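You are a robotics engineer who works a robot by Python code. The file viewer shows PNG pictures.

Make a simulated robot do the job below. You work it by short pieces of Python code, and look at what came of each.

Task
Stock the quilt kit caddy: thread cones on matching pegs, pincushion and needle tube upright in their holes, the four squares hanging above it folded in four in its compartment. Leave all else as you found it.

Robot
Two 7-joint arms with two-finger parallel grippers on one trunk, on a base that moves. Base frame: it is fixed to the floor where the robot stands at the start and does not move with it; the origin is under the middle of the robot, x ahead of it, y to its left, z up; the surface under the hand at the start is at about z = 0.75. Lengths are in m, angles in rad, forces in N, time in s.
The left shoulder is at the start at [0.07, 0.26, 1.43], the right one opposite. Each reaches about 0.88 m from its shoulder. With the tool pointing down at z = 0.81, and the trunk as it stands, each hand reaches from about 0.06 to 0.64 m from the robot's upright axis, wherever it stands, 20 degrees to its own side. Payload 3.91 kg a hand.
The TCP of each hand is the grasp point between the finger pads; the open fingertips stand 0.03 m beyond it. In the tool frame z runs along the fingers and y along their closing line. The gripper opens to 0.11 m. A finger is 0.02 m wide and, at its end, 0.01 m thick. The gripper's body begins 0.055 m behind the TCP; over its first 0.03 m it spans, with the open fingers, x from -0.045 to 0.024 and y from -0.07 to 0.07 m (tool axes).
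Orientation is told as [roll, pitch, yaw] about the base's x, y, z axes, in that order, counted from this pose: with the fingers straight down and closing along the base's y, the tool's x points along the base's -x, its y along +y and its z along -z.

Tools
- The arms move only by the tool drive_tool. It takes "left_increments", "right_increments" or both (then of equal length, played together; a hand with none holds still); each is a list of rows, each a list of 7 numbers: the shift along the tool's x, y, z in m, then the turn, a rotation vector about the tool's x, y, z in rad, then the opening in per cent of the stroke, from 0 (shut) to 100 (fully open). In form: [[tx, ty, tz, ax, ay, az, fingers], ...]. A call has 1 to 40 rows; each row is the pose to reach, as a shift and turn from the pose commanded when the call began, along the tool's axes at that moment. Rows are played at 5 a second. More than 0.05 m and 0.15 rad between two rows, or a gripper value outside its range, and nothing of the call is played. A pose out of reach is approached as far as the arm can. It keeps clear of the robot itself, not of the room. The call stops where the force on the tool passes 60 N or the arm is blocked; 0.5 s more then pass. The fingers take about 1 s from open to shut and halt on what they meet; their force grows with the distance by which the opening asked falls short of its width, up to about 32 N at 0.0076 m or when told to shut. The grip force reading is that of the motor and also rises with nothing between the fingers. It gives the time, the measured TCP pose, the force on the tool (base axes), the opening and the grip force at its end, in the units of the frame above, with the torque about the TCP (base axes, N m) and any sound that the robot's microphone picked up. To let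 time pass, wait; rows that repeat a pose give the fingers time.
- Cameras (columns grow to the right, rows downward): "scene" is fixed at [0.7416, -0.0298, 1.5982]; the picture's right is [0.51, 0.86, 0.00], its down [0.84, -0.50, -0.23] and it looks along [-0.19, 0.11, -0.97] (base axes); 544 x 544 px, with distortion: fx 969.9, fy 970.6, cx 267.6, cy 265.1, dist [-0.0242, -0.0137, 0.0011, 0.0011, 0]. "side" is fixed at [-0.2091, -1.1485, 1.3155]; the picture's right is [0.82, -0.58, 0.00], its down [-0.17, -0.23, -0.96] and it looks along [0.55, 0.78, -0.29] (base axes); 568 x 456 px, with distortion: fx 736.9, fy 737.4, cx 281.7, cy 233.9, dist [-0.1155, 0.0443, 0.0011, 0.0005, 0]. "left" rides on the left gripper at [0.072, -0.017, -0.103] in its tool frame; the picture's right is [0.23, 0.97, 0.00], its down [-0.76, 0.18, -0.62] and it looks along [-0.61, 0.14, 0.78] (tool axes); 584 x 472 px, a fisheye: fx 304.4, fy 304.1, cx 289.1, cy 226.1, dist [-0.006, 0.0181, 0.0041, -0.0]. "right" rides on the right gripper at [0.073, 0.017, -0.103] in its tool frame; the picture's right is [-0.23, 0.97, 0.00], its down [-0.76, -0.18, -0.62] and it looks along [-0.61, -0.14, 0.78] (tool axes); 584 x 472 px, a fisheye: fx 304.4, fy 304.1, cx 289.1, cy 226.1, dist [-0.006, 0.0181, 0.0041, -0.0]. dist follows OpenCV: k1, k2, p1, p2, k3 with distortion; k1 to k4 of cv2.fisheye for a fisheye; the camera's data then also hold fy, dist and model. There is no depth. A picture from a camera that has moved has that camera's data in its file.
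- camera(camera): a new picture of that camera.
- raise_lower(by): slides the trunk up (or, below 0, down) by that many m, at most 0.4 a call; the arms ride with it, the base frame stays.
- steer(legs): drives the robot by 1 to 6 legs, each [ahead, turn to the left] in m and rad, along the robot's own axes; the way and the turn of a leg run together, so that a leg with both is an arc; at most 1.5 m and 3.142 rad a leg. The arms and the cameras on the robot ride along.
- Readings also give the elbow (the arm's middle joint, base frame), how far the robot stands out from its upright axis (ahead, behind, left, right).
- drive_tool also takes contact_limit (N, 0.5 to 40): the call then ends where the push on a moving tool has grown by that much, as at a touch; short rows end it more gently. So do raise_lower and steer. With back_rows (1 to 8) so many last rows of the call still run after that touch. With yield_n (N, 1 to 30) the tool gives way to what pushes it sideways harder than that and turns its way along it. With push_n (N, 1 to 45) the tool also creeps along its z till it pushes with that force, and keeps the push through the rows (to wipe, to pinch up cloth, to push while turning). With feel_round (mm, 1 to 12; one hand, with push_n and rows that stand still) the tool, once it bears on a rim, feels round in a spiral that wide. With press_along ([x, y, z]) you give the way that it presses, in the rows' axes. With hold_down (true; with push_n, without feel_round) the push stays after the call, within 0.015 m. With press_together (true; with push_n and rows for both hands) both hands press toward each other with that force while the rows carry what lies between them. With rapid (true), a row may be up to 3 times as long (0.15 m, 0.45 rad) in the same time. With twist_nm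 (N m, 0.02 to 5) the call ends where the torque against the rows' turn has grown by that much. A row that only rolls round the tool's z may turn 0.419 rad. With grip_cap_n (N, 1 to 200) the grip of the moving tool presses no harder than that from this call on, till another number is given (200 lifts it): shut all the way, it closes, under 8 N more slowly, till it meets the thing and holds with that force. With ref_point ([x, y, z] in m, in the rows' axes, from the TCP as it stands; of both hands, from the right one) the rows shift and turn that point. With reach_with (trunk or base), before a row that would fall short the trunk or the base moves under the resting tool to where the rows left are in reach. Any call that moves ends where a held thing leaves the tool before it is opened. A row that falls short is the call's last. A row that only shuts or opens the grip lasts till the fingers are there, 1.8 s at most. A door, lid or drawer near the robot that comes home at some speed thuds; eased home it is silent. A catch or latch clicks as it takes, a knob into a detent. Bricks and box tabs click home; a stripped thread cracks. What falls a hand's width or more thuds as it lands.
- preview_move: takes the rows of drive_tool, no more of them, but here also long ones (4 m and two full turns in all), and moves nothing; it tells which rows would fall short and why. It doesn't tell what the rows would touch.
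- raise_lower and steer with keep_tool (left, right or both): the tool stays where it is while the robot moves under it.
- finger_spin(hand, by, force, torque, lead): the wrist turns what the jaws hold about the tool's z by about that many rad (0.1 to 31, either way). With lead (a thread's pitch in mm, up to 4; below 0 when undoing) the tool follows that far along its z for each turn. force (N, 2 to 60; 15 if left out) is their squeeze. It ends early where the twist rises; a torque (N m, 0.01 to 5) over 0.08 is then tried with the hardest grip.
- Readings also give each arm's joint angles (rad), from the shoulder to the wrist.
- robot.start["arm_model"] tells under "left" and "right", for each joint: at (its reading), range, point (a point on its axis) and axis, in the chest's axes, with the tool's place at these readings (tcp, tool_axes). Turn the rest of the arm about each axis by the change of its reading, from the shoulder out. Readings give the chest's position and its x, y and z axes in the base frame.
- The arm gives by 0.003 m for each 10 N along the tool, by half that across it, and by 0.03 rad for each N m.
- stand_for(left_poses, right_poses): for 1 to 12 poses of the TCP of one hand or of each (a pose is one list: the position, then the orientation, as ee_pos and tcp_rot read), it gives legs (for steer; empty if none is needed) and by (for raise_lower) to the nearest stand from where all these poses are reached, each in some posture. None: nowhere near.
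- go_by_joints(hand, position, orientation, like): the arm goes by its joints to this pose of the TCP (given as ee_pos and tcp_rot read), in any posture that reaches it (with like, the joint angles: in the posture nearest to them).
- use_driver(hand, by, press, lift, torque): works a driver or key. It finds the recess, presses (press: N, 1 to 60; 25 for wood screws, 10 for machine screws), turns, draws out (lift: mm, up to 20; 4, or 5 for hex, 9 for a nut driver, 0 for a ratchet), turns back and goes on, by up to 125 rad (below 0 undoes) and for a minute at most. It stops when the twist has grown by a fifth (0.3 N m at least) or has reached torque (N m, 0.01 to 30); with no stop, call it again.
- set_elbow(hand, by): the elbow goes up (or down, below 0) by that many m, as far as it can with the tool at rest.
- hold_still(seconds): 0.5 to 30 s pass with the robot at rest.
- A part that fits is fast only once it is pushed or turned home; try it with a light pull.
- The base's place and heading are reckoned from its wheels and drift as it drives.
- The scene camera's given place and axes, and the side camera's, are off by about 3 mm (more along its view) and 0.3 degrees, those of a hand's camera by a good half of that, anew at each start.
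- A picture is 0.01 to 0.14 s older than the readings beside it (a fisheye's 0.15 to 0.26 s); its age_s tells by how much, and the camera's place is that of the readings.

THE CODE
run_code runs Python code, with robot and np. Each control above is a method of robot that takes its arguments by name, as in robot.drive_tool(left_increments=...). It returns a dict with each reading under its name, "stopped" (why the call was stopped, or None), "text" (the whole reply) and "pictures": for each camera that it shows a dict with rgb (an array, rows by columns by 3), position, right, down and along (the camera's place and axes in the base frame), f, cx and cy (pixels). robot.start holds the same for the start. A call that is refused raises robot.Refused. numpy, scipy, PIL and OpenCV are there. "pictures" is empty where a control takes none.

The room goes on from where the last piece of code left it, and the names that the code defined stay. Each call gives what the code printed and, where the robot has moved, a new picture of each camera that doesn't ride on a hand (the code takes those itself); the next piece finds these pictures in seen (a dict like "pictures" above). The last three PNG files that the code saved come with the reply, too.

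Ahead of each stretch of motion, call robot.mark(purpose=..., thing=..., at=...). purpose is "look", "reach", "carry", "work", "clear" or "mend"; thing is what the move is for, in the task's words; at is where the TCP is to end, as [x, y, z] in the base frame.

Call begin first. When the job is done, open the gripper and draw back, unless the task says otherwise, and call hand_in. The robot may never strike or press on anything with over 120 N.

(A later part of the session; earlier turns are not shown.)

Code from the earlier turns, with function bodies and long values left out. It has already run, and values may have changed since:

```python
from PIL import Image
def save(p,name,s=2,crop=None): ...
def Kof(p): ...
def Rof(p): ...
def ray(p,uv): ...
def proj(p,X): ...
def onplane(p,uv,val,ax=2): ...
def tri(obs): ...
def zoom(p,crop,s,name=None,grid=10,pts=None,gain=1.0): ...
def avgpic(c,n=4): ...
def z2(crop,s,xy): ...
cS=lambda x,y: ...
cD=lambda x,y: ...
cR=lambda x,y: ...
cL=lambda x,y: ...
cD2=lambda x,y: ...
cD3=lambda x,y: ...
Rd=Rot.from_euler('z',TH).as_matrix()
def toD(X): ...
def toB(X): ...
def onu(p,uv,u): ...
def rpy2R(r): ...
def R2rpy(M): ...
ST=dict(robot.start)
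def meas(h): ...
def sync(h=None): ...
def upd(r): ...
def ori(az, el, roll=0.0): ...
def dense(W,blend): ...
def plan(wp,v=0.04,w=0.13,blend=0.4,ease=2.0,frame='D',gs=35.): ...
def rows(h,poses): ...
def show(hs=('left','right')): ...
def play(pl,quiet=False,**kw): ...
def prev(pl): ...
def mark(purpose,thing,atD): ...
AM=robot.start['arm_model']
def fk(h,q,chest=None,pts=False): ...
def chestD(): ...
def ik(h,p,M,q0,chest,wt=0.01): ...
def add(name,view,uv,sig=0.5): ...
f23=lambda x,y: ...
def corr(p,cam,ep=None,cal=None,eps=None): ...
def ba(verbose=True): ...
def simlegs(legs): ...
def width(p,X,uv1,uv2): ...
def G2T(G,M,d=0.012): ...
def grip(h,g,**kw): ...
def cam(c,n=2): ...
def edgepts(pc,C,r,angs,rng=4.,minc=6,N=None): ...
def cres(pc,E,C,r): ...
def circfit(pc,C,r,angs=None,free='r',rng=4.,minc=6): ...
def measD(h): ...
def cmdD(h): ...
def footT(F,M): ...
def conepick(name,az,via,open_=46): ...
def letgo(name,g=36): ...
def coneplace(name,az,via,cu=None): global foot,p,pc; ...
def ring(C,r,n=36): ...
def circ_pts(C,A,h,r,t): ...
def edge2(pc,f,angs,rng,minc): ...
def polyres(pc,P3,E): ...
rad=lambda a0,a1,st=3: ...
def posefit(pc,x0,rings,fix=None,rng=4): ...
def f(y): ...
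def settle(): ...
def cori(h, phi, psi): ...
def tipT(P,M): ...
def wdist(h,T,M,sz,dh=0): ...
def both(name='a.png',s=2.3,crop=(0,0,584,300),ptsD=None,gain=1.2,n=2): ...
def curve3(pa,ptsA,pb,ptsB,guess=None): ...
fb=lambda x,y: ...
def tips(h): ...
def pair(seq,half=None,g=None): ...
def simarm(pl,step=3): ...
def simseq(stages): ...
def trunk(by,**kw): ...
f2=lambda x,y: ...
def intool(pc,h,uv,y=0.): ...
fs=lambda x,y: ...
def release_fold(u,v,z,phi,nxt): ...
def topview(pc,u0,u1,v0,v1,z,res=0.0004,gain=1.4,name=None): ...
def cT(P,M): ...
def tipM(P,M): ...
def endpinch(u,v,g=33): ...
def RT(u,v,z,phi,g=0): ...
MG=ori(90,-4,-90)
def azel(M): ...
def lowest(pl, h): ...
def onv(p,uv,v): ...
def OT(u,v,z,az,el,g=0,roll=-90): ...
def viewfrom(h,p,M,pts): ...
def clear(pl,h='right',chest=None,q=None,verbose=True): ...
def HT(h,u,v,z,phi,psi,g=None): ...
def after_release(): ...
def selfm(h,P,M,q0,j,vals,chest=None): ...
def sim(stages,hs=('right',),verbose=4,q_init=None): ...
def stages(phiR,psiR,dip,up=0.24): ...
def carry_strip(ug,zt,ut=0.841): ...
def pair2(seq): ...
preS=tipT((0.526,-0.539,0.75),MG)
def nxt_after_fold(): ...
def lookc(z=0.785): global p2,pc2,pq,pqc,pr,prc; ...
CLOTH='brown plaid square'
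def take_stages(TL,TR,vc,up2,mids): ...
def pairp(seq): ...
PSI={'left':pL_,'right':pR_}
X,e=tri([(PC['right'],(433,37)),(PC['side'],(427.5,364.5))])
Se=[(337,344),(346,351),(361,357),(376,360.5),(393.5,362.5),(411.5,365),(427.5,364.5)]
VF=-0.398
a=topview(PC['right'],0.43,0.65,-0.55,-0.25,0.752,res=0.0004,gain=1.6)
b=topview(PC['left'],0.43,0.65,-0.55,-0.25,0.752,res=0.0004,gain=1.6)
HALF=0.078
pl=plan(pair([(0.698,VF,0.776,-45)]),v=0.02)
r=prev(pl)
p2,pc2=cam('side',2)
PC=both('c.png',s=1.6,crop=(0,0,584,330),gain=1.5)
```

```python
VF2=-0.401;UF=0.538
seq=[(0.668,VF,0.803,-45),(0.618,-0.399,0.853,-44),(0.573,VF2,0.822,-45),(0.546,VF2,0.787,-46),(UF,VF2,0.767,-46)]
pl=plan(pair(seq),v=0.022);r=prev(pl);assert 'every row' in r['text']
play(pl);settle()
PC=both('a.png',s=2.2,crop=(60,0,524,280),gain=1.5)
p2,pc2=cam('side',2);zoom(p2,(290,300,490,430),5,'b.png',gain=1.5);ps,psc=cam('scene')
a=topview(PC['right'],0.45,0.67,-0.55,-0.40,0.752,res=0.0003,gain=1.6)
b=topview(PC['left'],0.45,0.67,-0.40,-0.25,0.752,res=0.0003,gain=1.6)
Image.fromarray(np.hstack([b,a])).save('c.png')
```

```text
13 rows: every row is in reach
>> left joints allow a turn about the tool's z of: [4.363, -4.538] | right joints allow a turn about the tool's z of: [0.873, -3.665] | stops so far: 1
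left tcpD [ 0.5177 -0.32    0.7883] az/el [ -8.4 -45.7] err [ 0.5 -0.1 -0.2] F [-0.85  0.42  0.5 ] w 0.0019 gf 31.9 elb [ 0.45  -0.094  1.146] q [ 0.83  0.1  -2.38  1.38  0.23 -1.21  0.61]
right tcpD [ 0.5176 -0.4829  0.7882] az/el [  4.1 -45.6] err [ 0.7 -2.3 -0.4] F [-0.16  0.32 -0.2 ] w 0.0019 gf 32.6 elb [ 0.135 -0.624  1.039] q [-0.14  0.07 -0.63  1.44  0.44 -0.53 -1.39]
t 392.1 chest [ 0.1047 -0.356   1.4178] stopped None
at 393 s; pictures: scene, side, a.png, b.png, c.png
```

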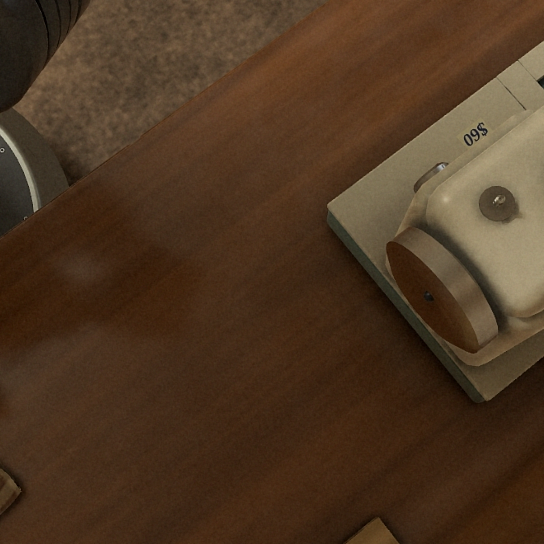

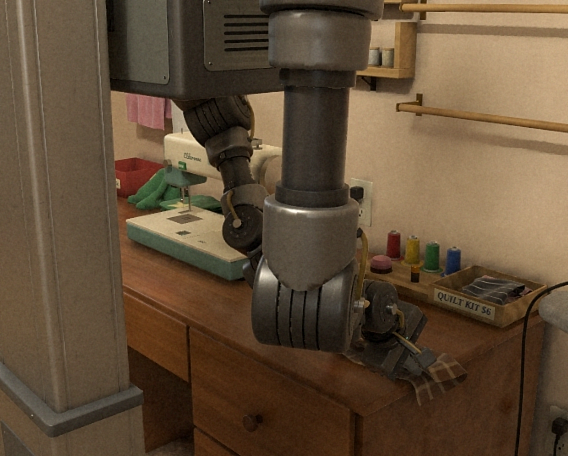

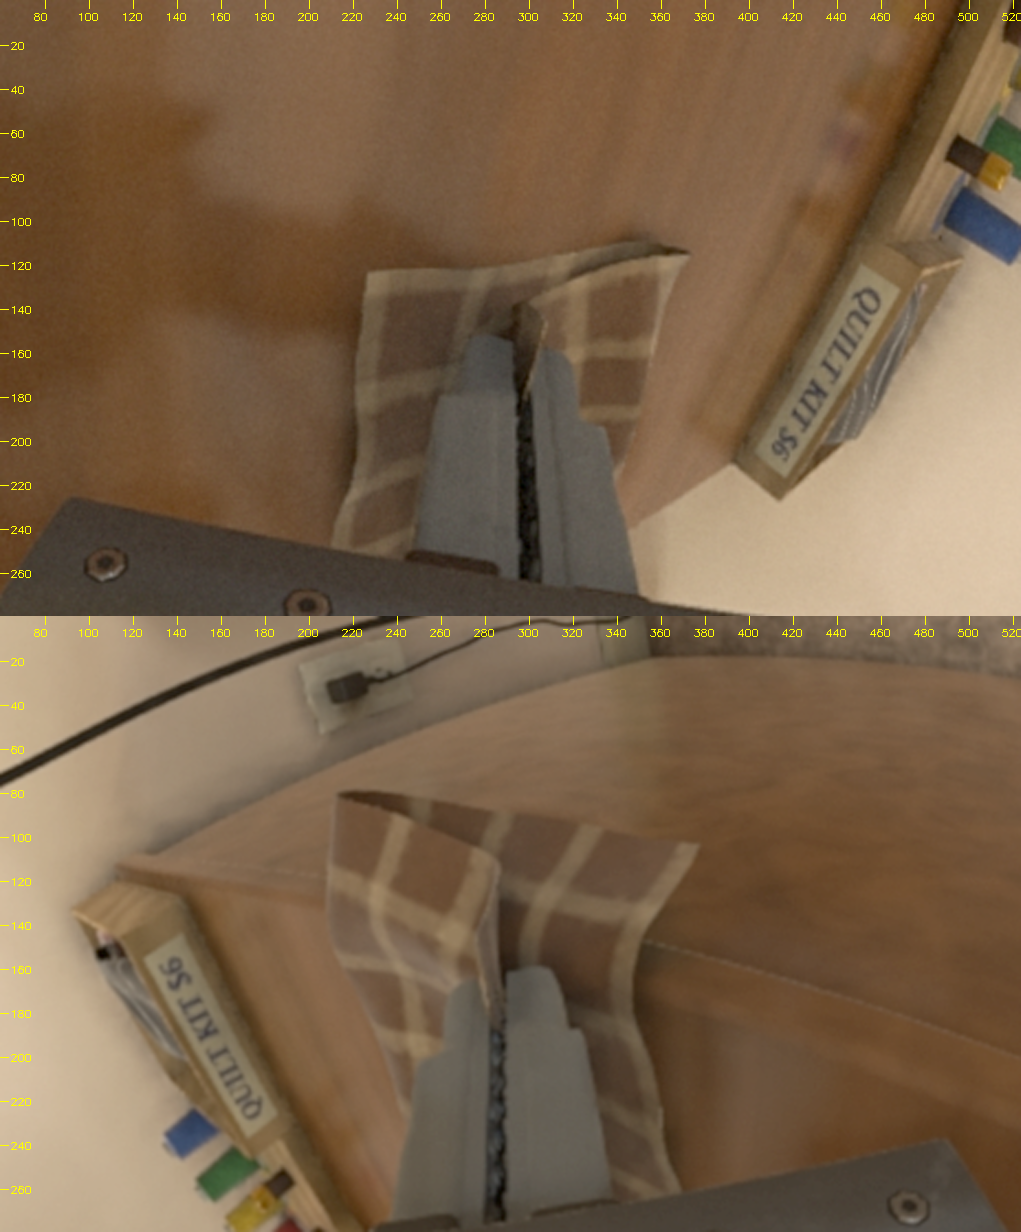

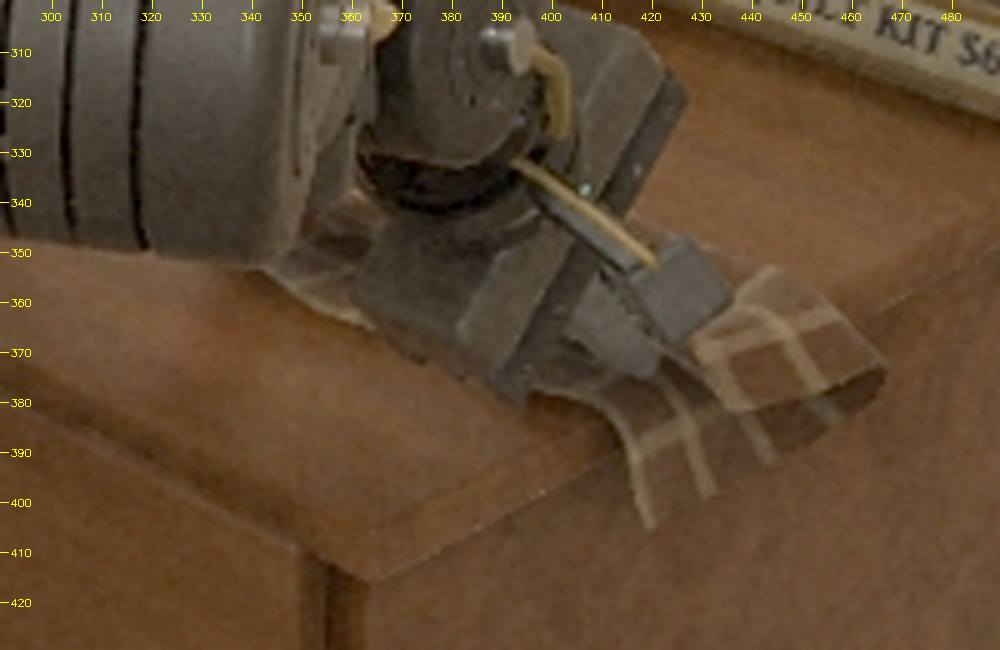

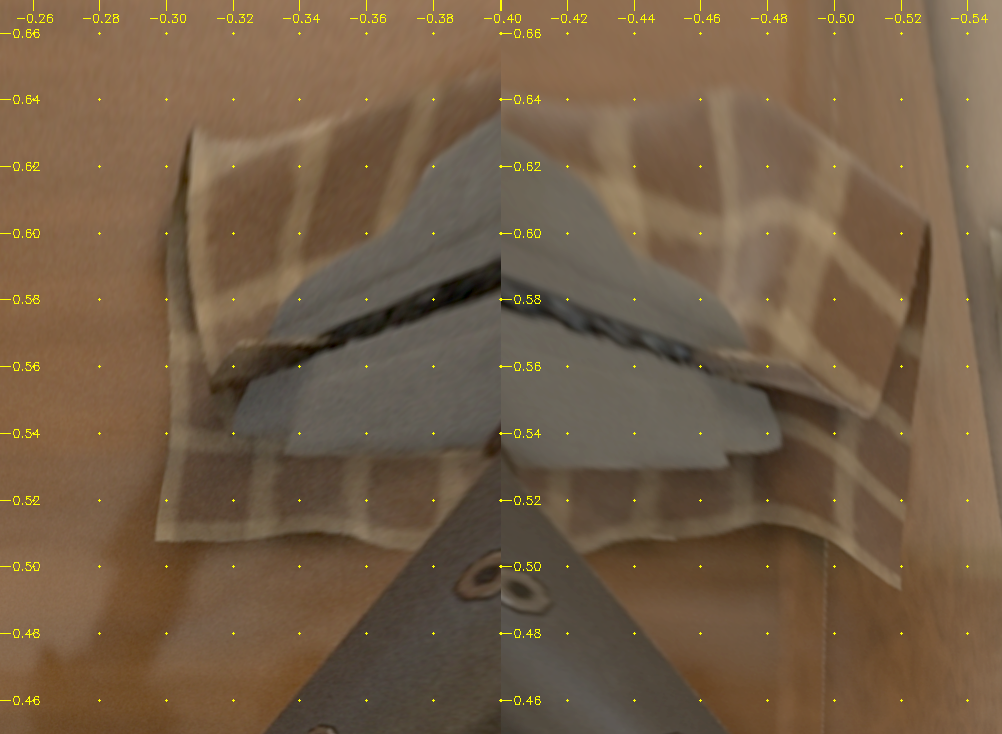

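```python
X,e=tri([(PC['left'],(372.5,114.5)),(psc,(20,490))]);print('spine L',toD(X).round(4),e)
print('edge L',toD(onplane(PC['left'],(226.5,123),0.751)).round(4))
X,e=tri([(PC['right'],(378,103)),(pc2,(419.5,405.5))]);print('edge R',toD(X).round(4),e)
X,e=tri([(PC['right'],(212,80)),(pc2,(467,374))]);print('spine R',toD(X).round(4),e)
```

```text
spine L [ 0.6088 -0.2997  0.7622] [array([-0.1,  0.3]), array([ 0.2, -0.1])]
edge L [ 0.5085 -0.2968  0.751 ]
edge R [ 0.5156 -0.5045  0.7145] [array([-0.7, -1.2]), array([-0.5, -0.1])]
spine R [ 0.6181 -0.5259  0.7424] [array([ 2. , -0.8]), array([ 0.3, -0.8])]
at 393 s; pictures: none, as the robot has not moved
```

```python
UF=0.551;DU=0.005
play(plan(pair2([(UF,VF2,0.769,-46,DU)]),v=0.008,ease=0),quiet=True)
ps,psc=cam('scene');PC=both('a.png',s=2.2,crop=(60,0,524,280),gain=1.5,n=1)
zoom(ps,(0,440,100,544),6,'b.png',gain=1.6);
```

```text
>> left joints allow a turn about the tool's z of: [4.014, -4.538] | right joints allow a turn about the tool's z of: [0.698, -4.014] | stops so far: 1
at 394 s; pictures: scene, side, a.png, b.png
```

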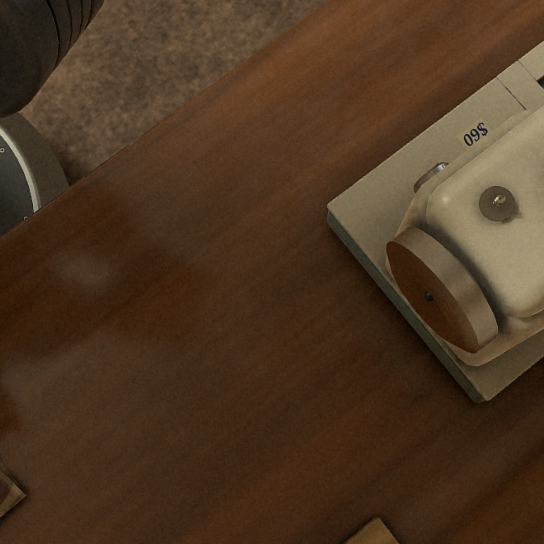

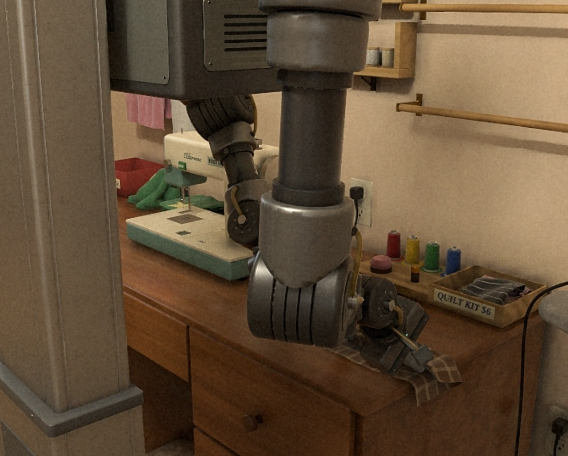

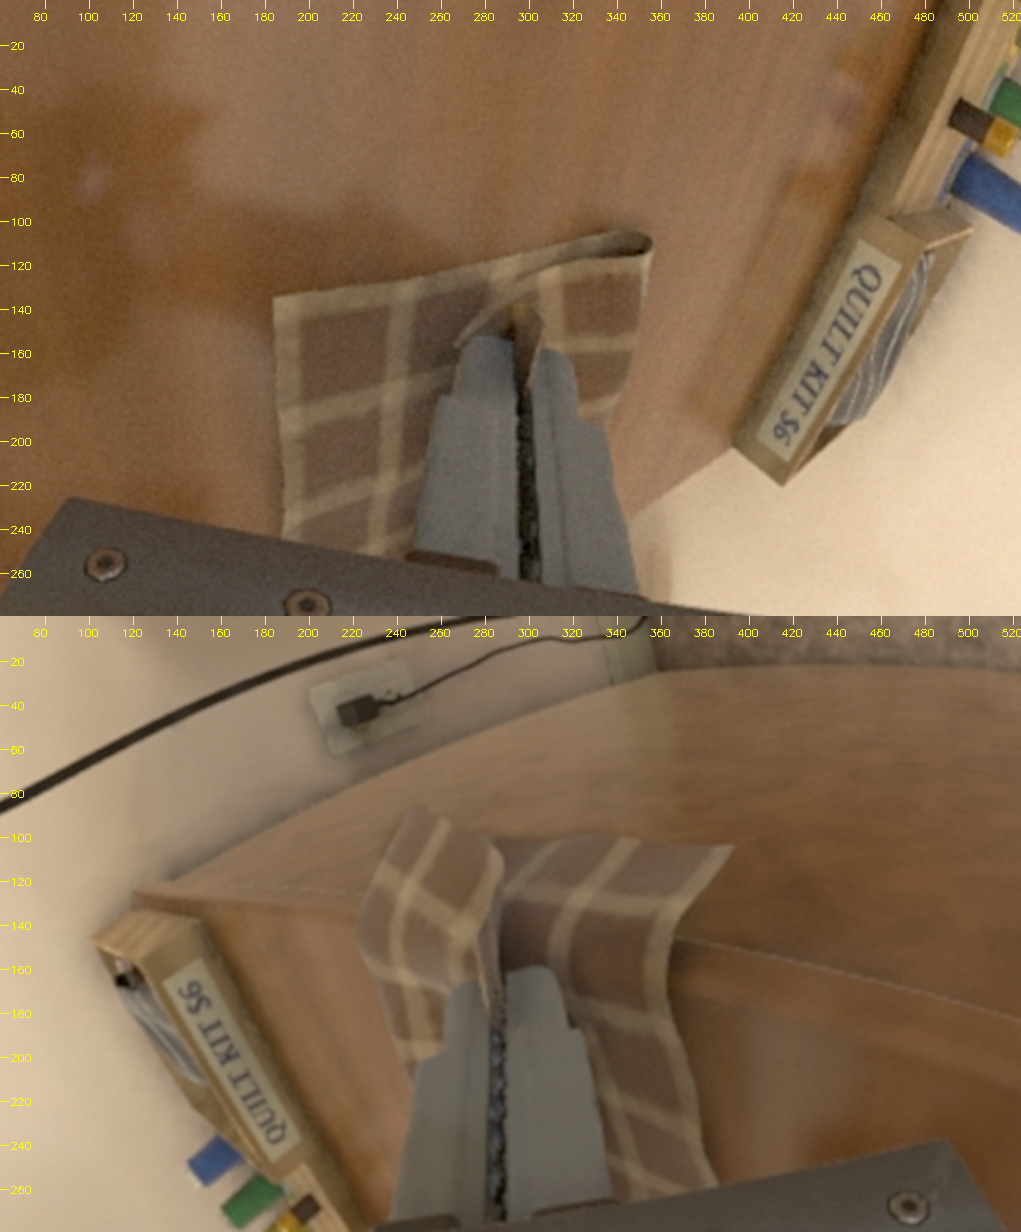

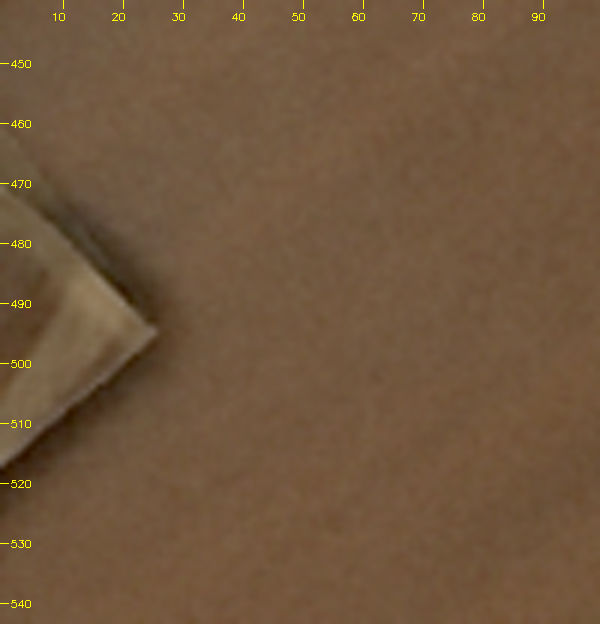

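```python
import inspect
show()
```

```text
left tcpD [ 0.536  -0.3185  0.7901] az/el [-11.9 -45.4] err [ 0.5  0.1 -0.4] F [-0.4   0.76  0.2 ] w 0.0019 gf 32.1 elb [ 0.46  -0.092  1.156] q [ 0.87  0.1  -2.4   1.37  0.23 -1.14  0.6 ]
right tcpD [ 0.5257 -0.4816  0.7902] az/el [  0.9 -45.8] err [ 0.8 -2.3 -0.4] F [ 0.07  0.5  -0.2 ] w 0.0019 gf 32.4 elb [ 0.141 -0.611  1.039] q [-0.13  0.03 -0.62  1.42  0.49 -0.54 -1.4 ]
t 393.7 chest [ 0.1047 -0.3559  1.4178] stopped None
at 394 s; pictures: none, as the robot has not moved
```

```python
out=both('a.png',s=1.8,crop=(0,0,584,330),gain=1.5)
p2,pc2=cam('side',2); zoom(p2,(280,180,568,420),3.5,'b.png',grid=20,gain=1.4)
print(UF,VF2,DU,PSI,HALF,preS,CLOTH)
def nxt2():
    return {'right':[(np.array([0.485,-0.53,0.86]),ori(30,-32,-92),40),(np.array([0.515,-0.562,0.895]),ori(66,-13,-92),60),(preS+[0,0,0.148],MG,75)],
            'left':[HT('left',0.50,-0.28,0.87,-38,12,25),HT('left',0.57,-0.24,1.03,-22,14,45),HT('left',0.63,-0.21,1.13,-10,16,58)]}
wp=pair2([(UF,VF2,0.772,-46,DU,12),(UF-0.04,VF2,0.775,-46,DU,14)]);n2=nxt2()
for h in wp: wp[h]+=n2[h]
pl=plan(wp,v=0.04,blend=[0.25]*2+[0.4]*5);r=prev(pl);clear(pl)
```

```text
0.551 -0.401 0.005 {'left': 6, 'right': 3} 0.078 [ 0.526  -0.5689  0.7521] brown plaid square
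17 rows: every row is in reach
clear [0.171 0.193 0.198 0.193 0.189 0.187 0.186 0.184 0.166 0.146 0.127 0.109 0.092 0.076 0.061 0.053 0.049]
at 394 s; pictures: scene, side, a.png, b.png
```

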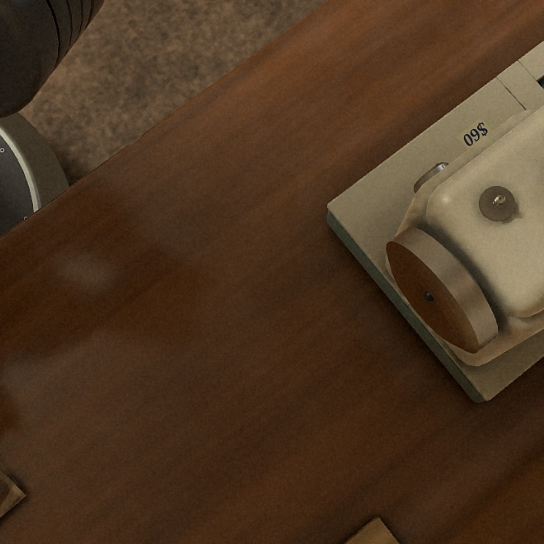

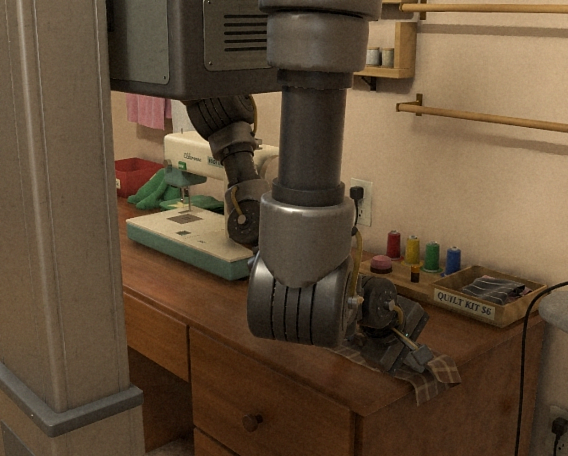

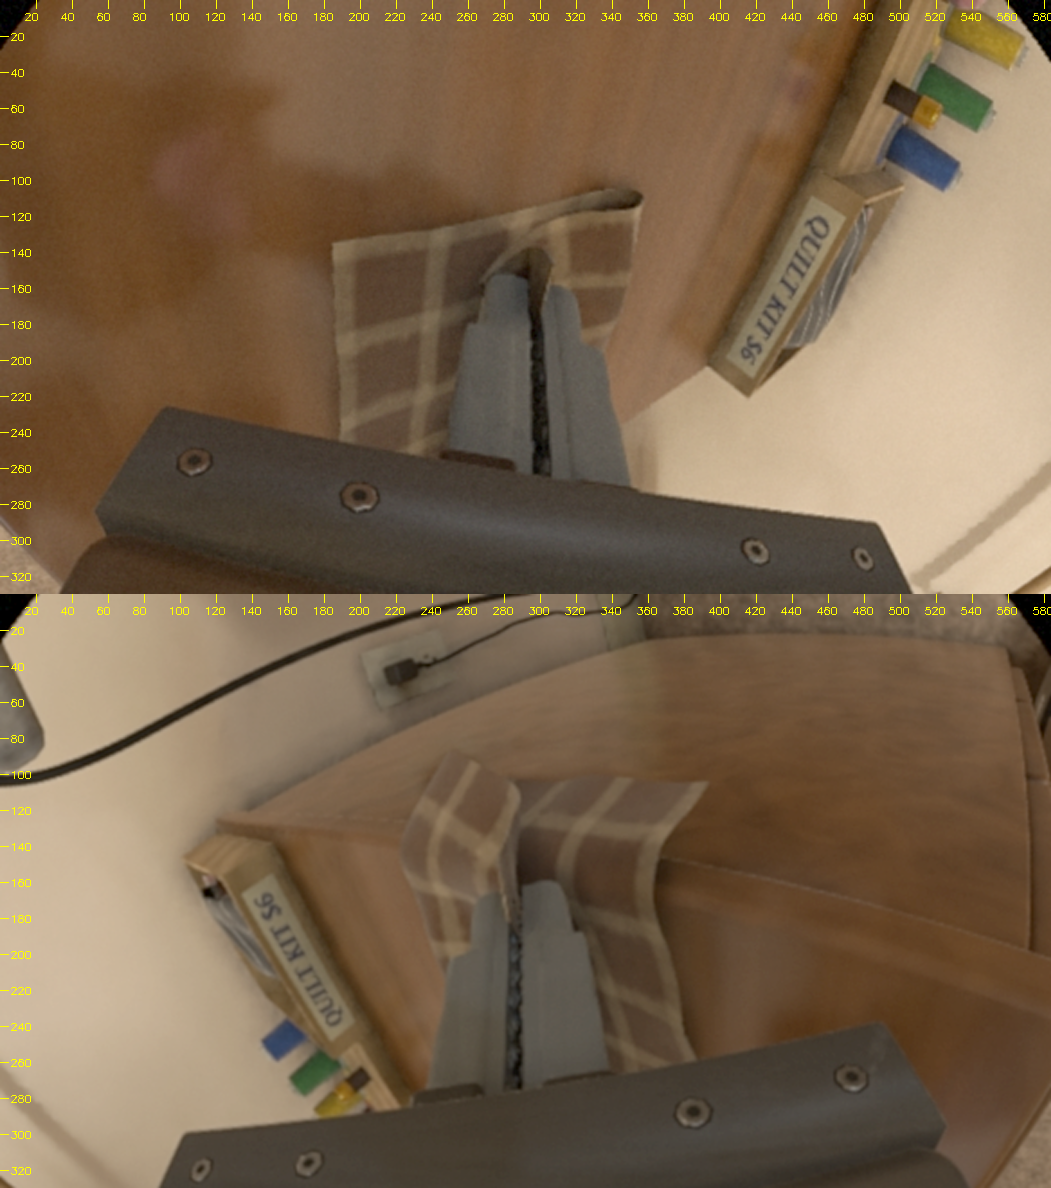

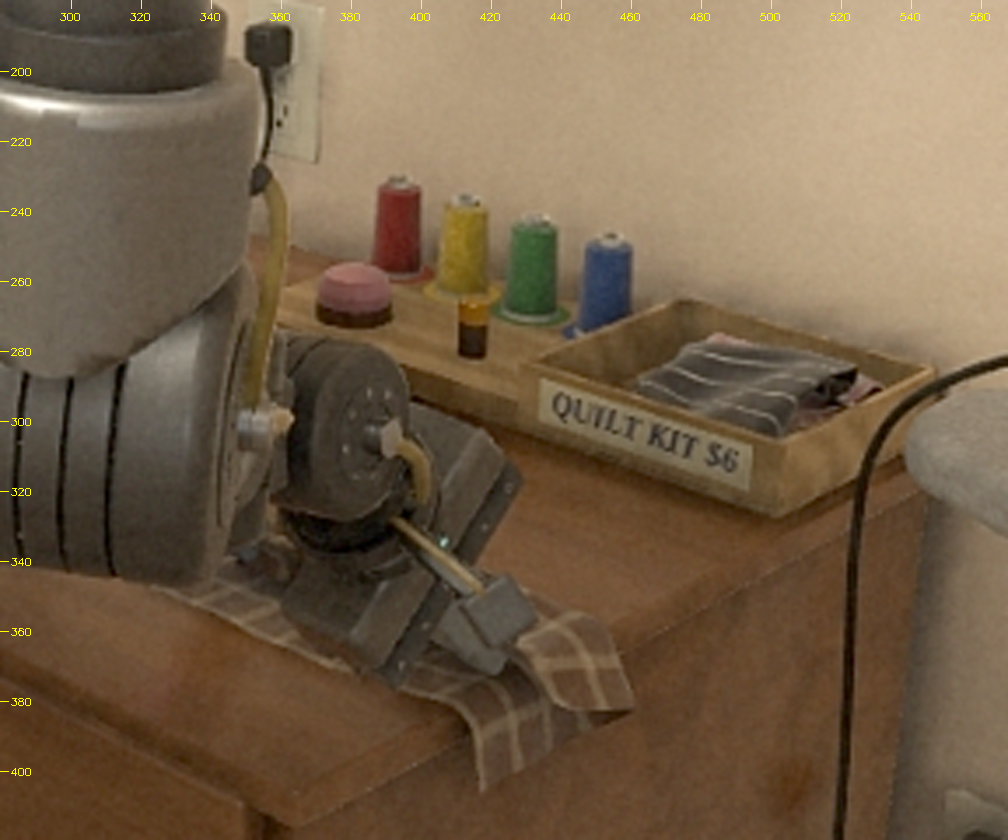

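```python
mark('clear',CLOTH,preS+[0,0,0.148])
play(plan(pair2([(UF,VF2,0.772,-46,DU,12)]),ease=0,gs=6.),quiet=True)
wp=pair2([(UF-0.04,VF2,0.775,-46,DU,14)]);n2=nxt2()
for h in wp: wp[h]+=n2[h]
pl=plan(wp,v=0.04,blend=[0.25]+[0.4]*5);r=prev(pl);c=clear(pl)
if 'every row' in r['text'] and c>0.008: play(pl)
pr,prc=cam('right',2);zoom(pr,(80,0,584,330),2.0,'a.png',grid=20,gain=1.5)
p2,pc2=cam('side',2); zoom(p2,(280,280,500,440),4.5,'b.png',grid=20,gain=1.4)
pq,pqc=cam('left',2);zoom(pq,(0,0,584,472),1.7,'c.png',grid=20,gain=1.5)
```

```text
>> left joints allow a turn about the tool's z of: [4.014, -4.538] | right joints allow a turn about the tool's z of: [0.698, -4.014] | stops so far: 1
17 rows: every row is in reach
clear [0.178 0.199 0.197 0.192 0.189 0.187 0.186 0.182 0.163 0.144 0.125 0.108 0.091 0.075 0.061 0.053 0.049]
>> left joints allow a turn about the tool's z of: [1.571, -4.363] | right joints allow a turn about the tool's z of: [5.061, -3.142] | stops so far: 1
left tcpD [ 0.6015 -0.2019  1.1355] az/el [-16.3  -9.5] err [-0.1 -0.2  0.5] F [-0.75  1.11  0.3 ] w 0.0623 gf 0.0 elb [0.297 0.1   1.115] q [ 0.3   0.64 -1.2   2.28  0.99 -0.69 -1.4 ]
right tcpD [ 0.5266 -0.5718  0.9008] az/el [90.3 -4.1] err [ 1.  -2.7  0.7] F [-0.27  0.24  0.1 ] w 0.0813 gf 0.2 elb [ 0.36  -0.809  1.154] q [ 0.64  0.58 -1.38  0.86 -0.72  1.19 -1.51]
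t 400.8 chest [ 0.1043 -0.3562  1.4176] stopped None
at 401 s; pictures: scene, side, a.png, b.png, c.png
```

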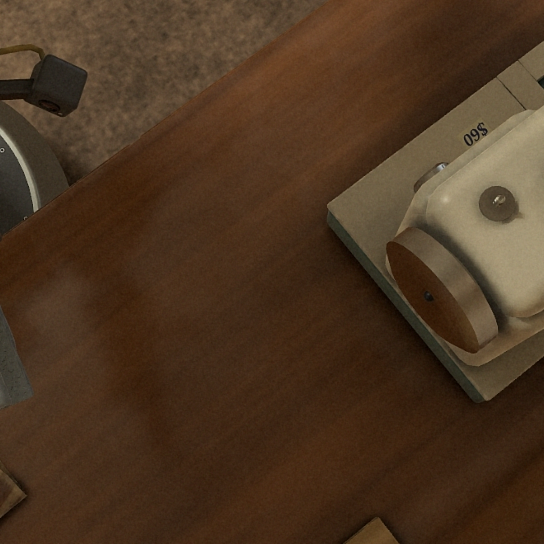

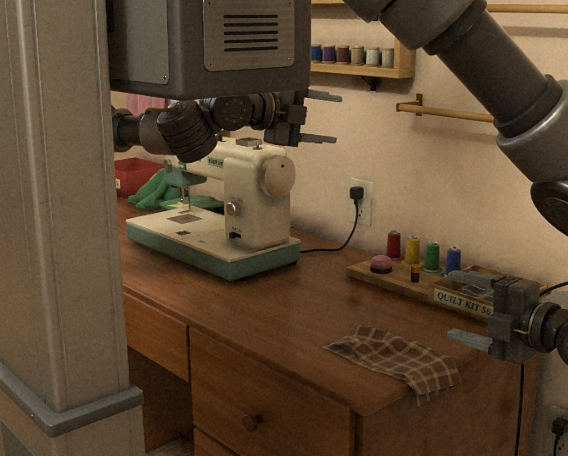

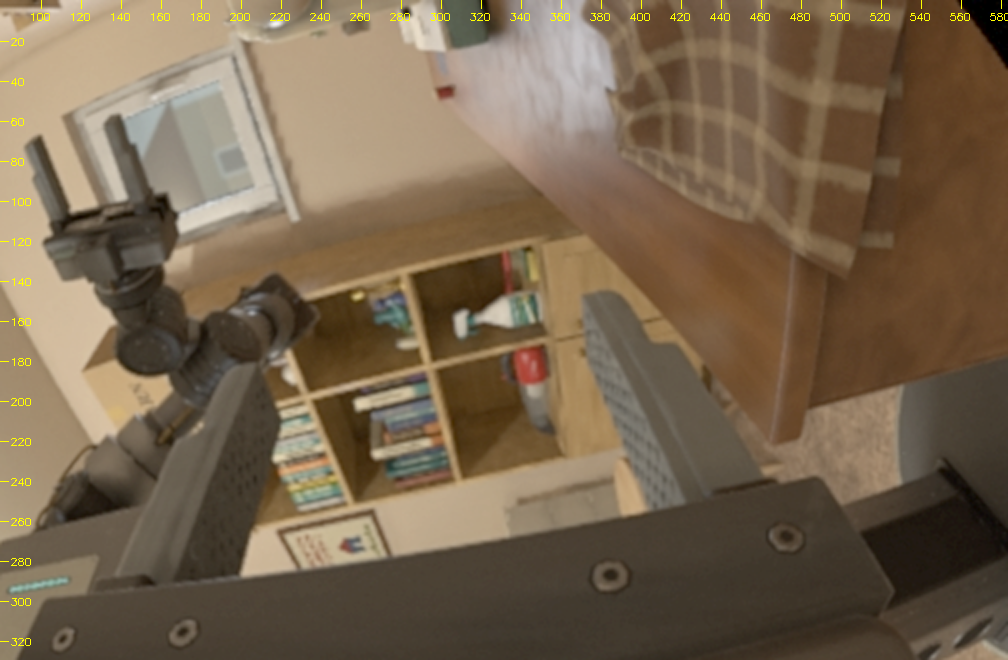

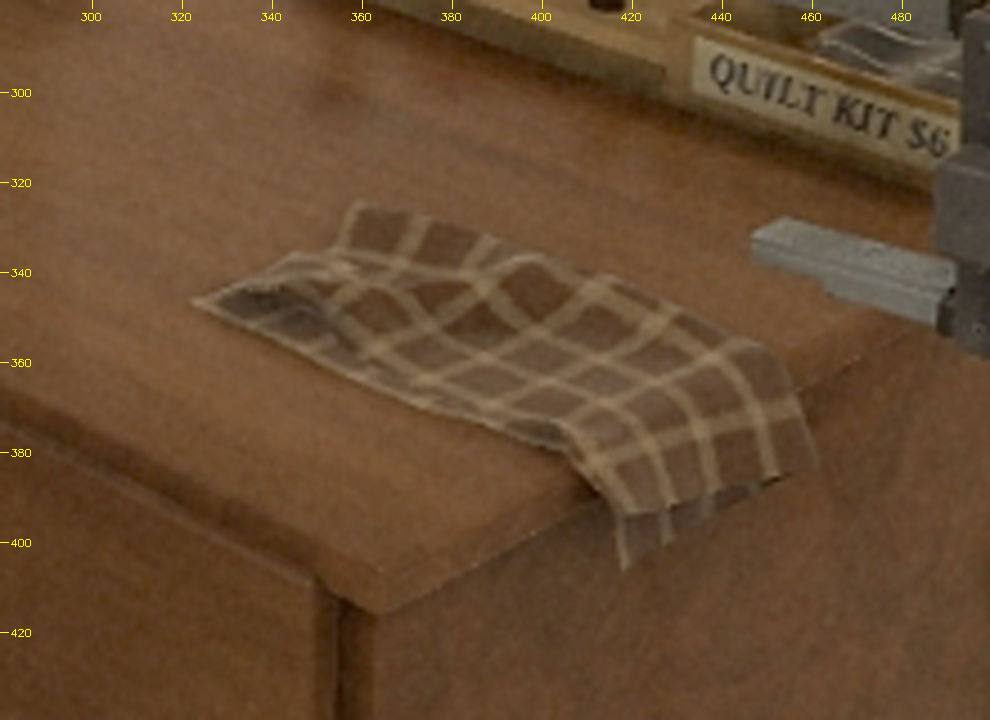

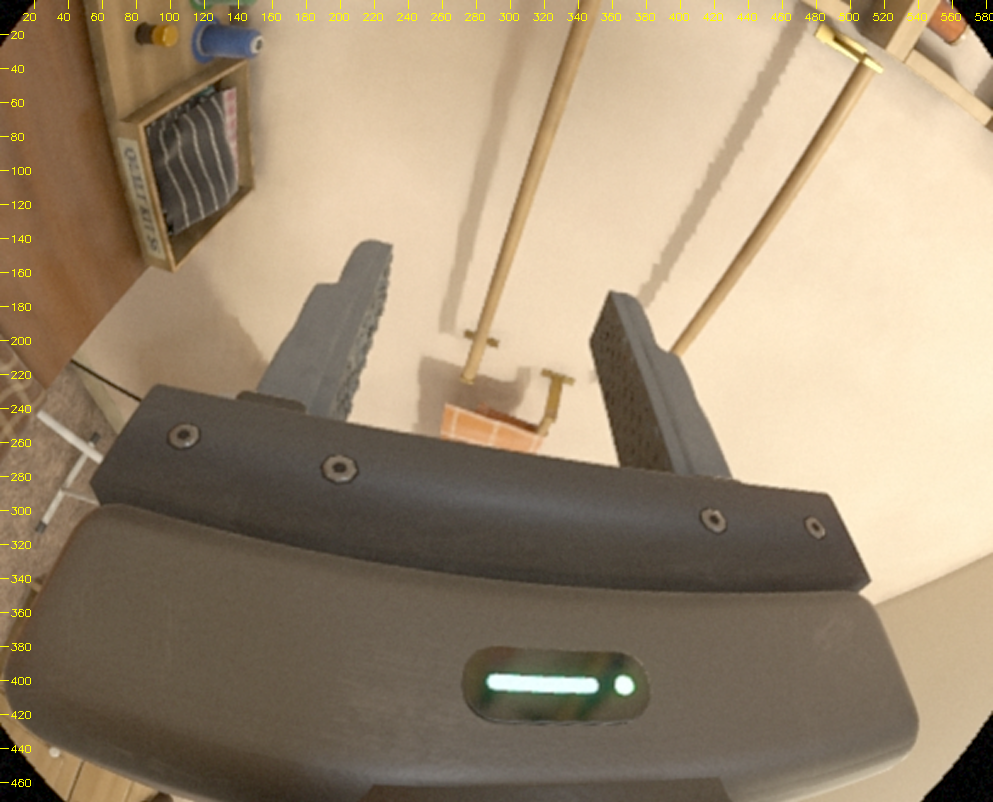

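```python
p2,pc2=cam('side',6); zoom(p2,(315,315,400,385),12,'b.png',grid=10,gain=1.6)
pr,prc=cam('right',4);zoom(pr,(360,0,550,150),5.5,'a.png',grid=10,gain=1.6)
topview(pc2,0.46,0.68,-0.56,-0.25,0.753,res=0.0003,gain=1.6,name='c.png')
```

```text
at 401 s; pictures: b.png, a.png, c.png
```

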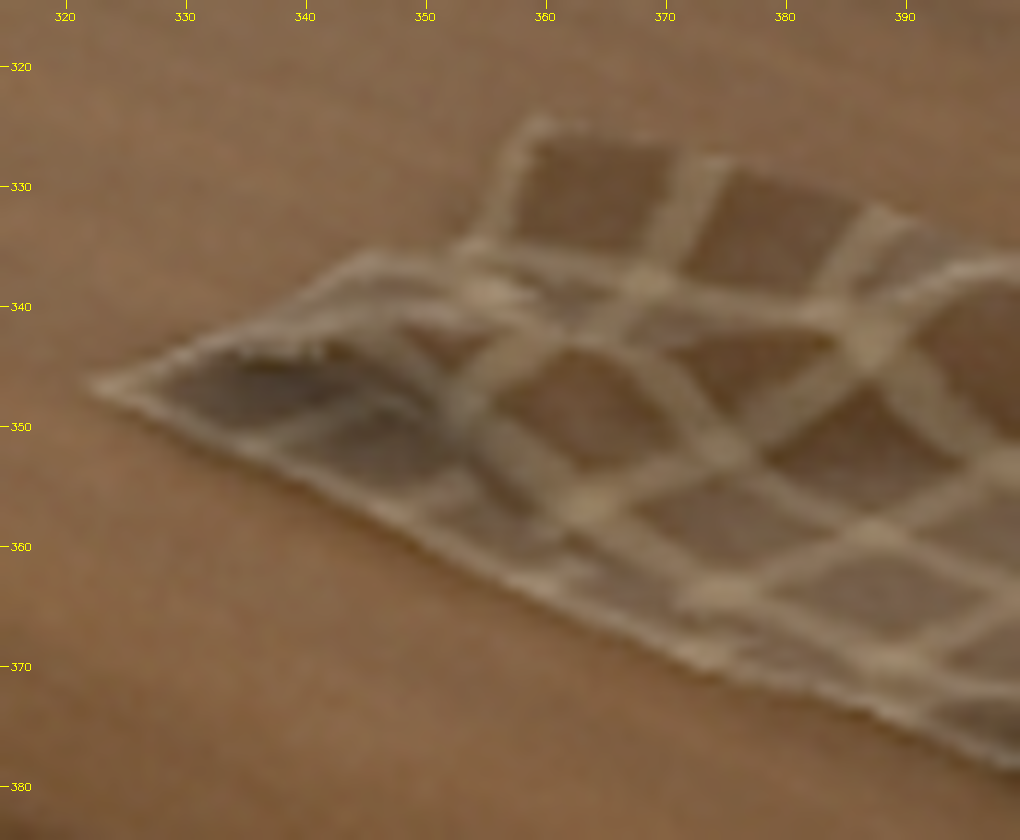

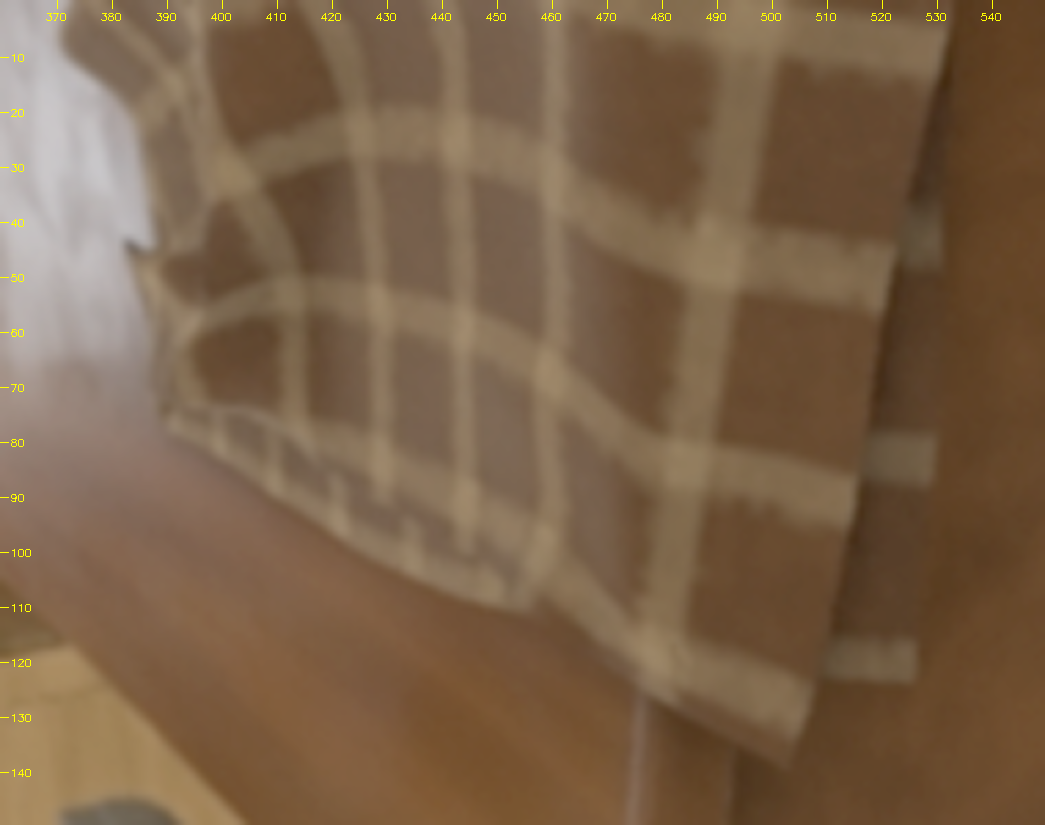

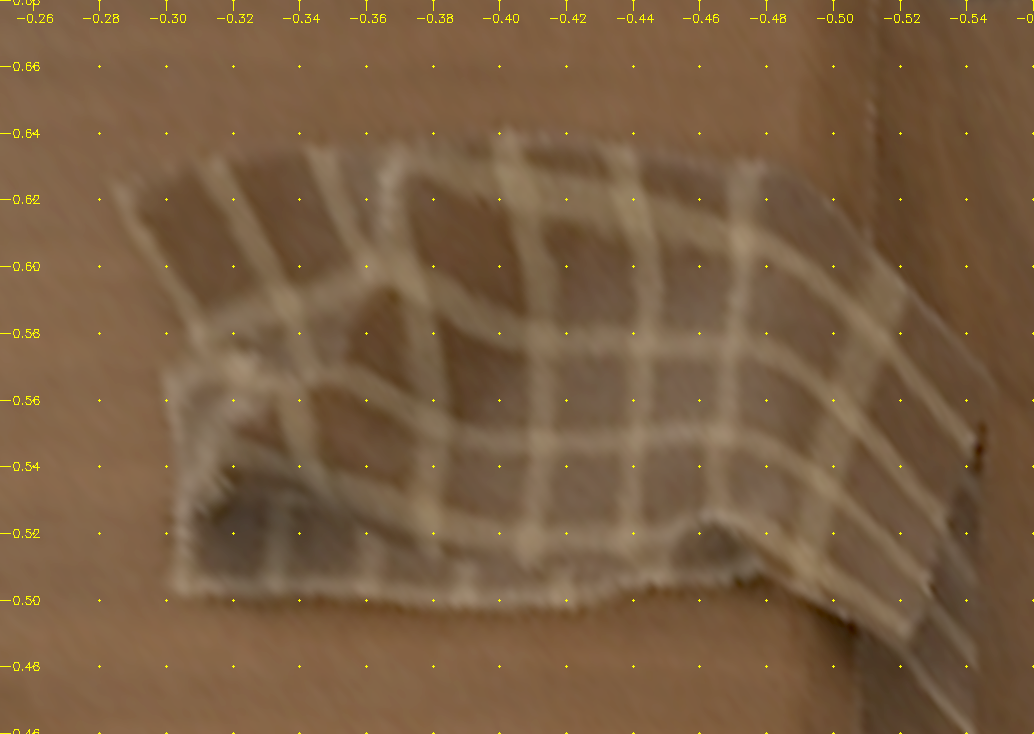

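```python
zoom(p2,(395,345,475,415),12,'b.png',grid=10,gain=1.6)
for nm,a,b in [('upper hem corner',(503.5,138),(417,394.5)),('lower corner',(526,122),(418.5,405)),('up s2',(515,91),(427.5,392)),('low s2',(529,82),(428.5,400)),('up s3',(521,50),(438,389.5)),('low s3',(531,43),(438,395)),('up s4',(530,8),(452,385.5))]:
    X,e=tri([(prc,np.array(a)),(pc2,np.array(b))]);print(nm,np.round(toD(X),4),e)
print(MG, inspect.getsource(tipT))
```

```text
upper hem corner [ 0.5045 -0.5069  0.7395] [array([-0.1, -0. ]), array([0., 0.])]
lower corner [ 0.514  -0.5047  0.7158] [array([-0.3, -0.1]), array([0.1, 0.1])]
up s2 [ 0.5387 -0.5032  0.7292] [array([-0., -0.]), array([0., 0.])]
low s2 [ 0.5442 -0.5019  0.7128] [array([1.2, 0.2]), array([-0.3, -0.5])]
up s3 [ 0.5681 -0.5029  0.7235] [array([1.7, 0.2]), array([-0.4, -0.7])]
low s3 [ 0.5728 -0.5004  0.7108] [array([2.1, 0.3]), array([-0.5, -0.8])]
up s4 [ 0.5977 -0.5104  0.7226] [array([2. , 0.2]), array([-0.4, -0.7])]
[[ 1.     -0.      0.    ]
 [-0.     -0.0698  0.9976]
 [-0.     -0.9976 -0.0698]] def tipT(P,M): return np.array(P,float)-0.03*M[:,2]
at 401 s; pictures: b.png
```

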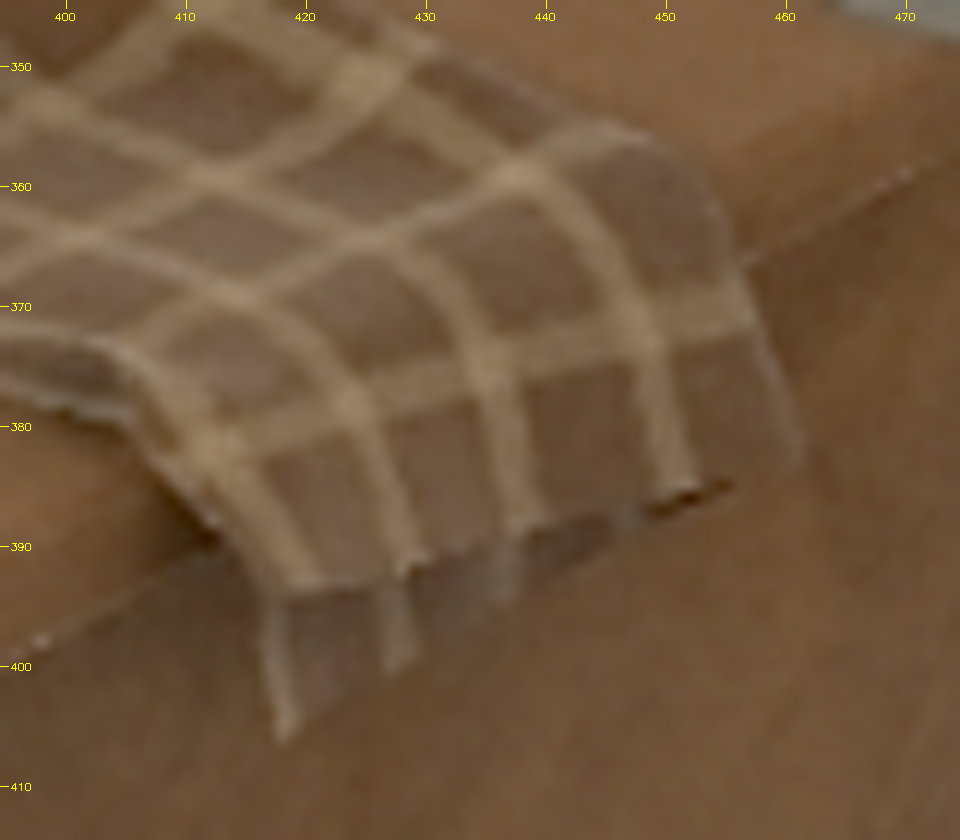

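```python
print(np.array(AM['right']['range']).round(2))
c0,CR=chestD()
q0=np.array(ST['right_joint angles'])
ug=0.563
for dz in (-0.148,-0.20,-0.25,-0.30):
    for el in (-4,15,25,35):
        for az in (90,):
            M=ori(az,el,-90);P=tipT((ug,-0.490,0.75),M)
            q,e,PP=ik('right',P,M,q0,(c0+[0,0,dz],CR),wt=0.01)
            c=clear({'right':[(toB(P),Rd@M,80)]},chest=(c0+[0,0,dz],CR),verbose=False)
            print(dz,el,az,q.round(2),round(e,4),'wr',PP[5].round(3),'elb',PP[3].round(3),round(c,3))
print(toD(np.array(ST['left_elbow'])) if 'left_elbow' in ST else [k for k in ST])
```

```text
[[-1.15  2.97]
 [-0.4   2.57]
 [-2.57  2.57]
 [ 0.03  2.51]
 [-1.47  1.47]
 [-2.01  2.01]
 [-3.    3.  ]]
-0.148 -4 90 [ 0.69  0.44 -1.38  0.74 -0.69  1.18 -1.45] 0.0 wr [ 0.563 -0.709  0.765] elb [ 0.388 -0.764  1.   ] 0.012
-0.148 15 90 [ 0.6   0.18 -1.45  0.18 -0.    1.77 -0.93] 0.0087 wr [ 0.554 -0.703  0.706] elb [ 0.378 -0.665  0.96 ] 0.057
-0.148 25 90 [ 0.56  0.16 -1.34  0.18 -0.    1.83 -0.92] 0.0248 wr [ 0.537 -0.693  0.693] elb [ 0.369 -0.66   0.953] 0.054
-0.148 35 90 [ 0.52  0.14 -1.24  0.18 -0.    1.89 -0.9 ] 0.0409 wr [ 0.521 -0.679  0.682] elb [ 0.36  -0.652  0.947] 0.051
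-0.2 -4 90 [ 0.65  0.58 -1.2   1.07 -0.74  0.97 -1.36] 0.0 wr [ 0.563 -0.709  0.765] elb [ 0.364 -0.811  0.959] 0.011
-0.2 15 90 [ 0.67  0.38 -1.4   0.61 -0.57  1.56 -1.38] 0.0 wr [ 0.563 -0.702  0.693] elb [ 0.389 -0.739  0.937] 0.04
-0.2 25 90 [ 0.6   0.16 -1.33  0.19 -0.02  1.91 -0.9 ] 0.0008 wr [ 0.562 -0.689  0.658] elb [ 0.383 -0.659  0.911] 0.054
-0.2 35 90 [ 0.56  0.13 -1.21  0.18 -0.    1.98 -0.85] 0.016 wr [ 0.546 -0.674  0.645] elb [ 0.374 -0.649  0.903] 0.051
-0.25 -4 90 [ 0.62  0.68 -1.1   1.3  -0.71  0.86 -1.22] 0.0 wr [ 0.563 -0.709  0.765] elb [ 0.348 -0.842  0.922] 0.014
-0.25 15 90 [ 0.63  0.51 -1.17  0.94 -0.77  1.32 -1.43] 0.0 wr [ 0.563 -0.702  0.693] elb [ 0.369 -0.788  0.897] 0.035
-0.25 25 90 [ 0.65  0.41 -1.29  0.73 -0.65  1.61 -1.4 ] 0.0 wr [ 0.563 -0.689  0.657] elb [ 0.381 -0.752  0.887] 0.054
-0.25 35 90 [ 0.63  0.27 -1.31  0.48 -0.44  1.88 -1.25] 0.0 wr [ 0.563 -0.67   0.624] elb [ 0.386 -0.7    0.871] 0.051
-0.3 -4 90 [ 0.63  0.75 -1.04  1.49 -0.67  0.78 -1.08] 0.0 wr [ 0.563 -0.709  0.765] elb [ 0.339 -0.864  0.888] 0.017
-0.3 15 90 [ 0.56  0.6  -0.98  1.2  -0.76  1.15 -1.28] 0.0 wr [ 0.563 -0.702  0.693] elb [ 0.343 -0.82   0.85 ] 0.045
-0.3 25 90 [ 0.58  0.51 -1.04  1.02 -0.81  1.38 -1.41] 0.0 wr [ 0.563 -0.689  0.657] elb [ 0.358 -0.79   0.84 ] 0.054
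-0.3 35 90 [ 0.61  0.42 -1.14  0.85 -0.74  1.64 -1.42] 0.0 wr [ 0.563 -0.67   0.624] elb [ 0.372 -0.757  0.832] 0.051
[0.2975 0.1003 1.115 ]
at 401 s; pictures: none, as the robot has not moved
```

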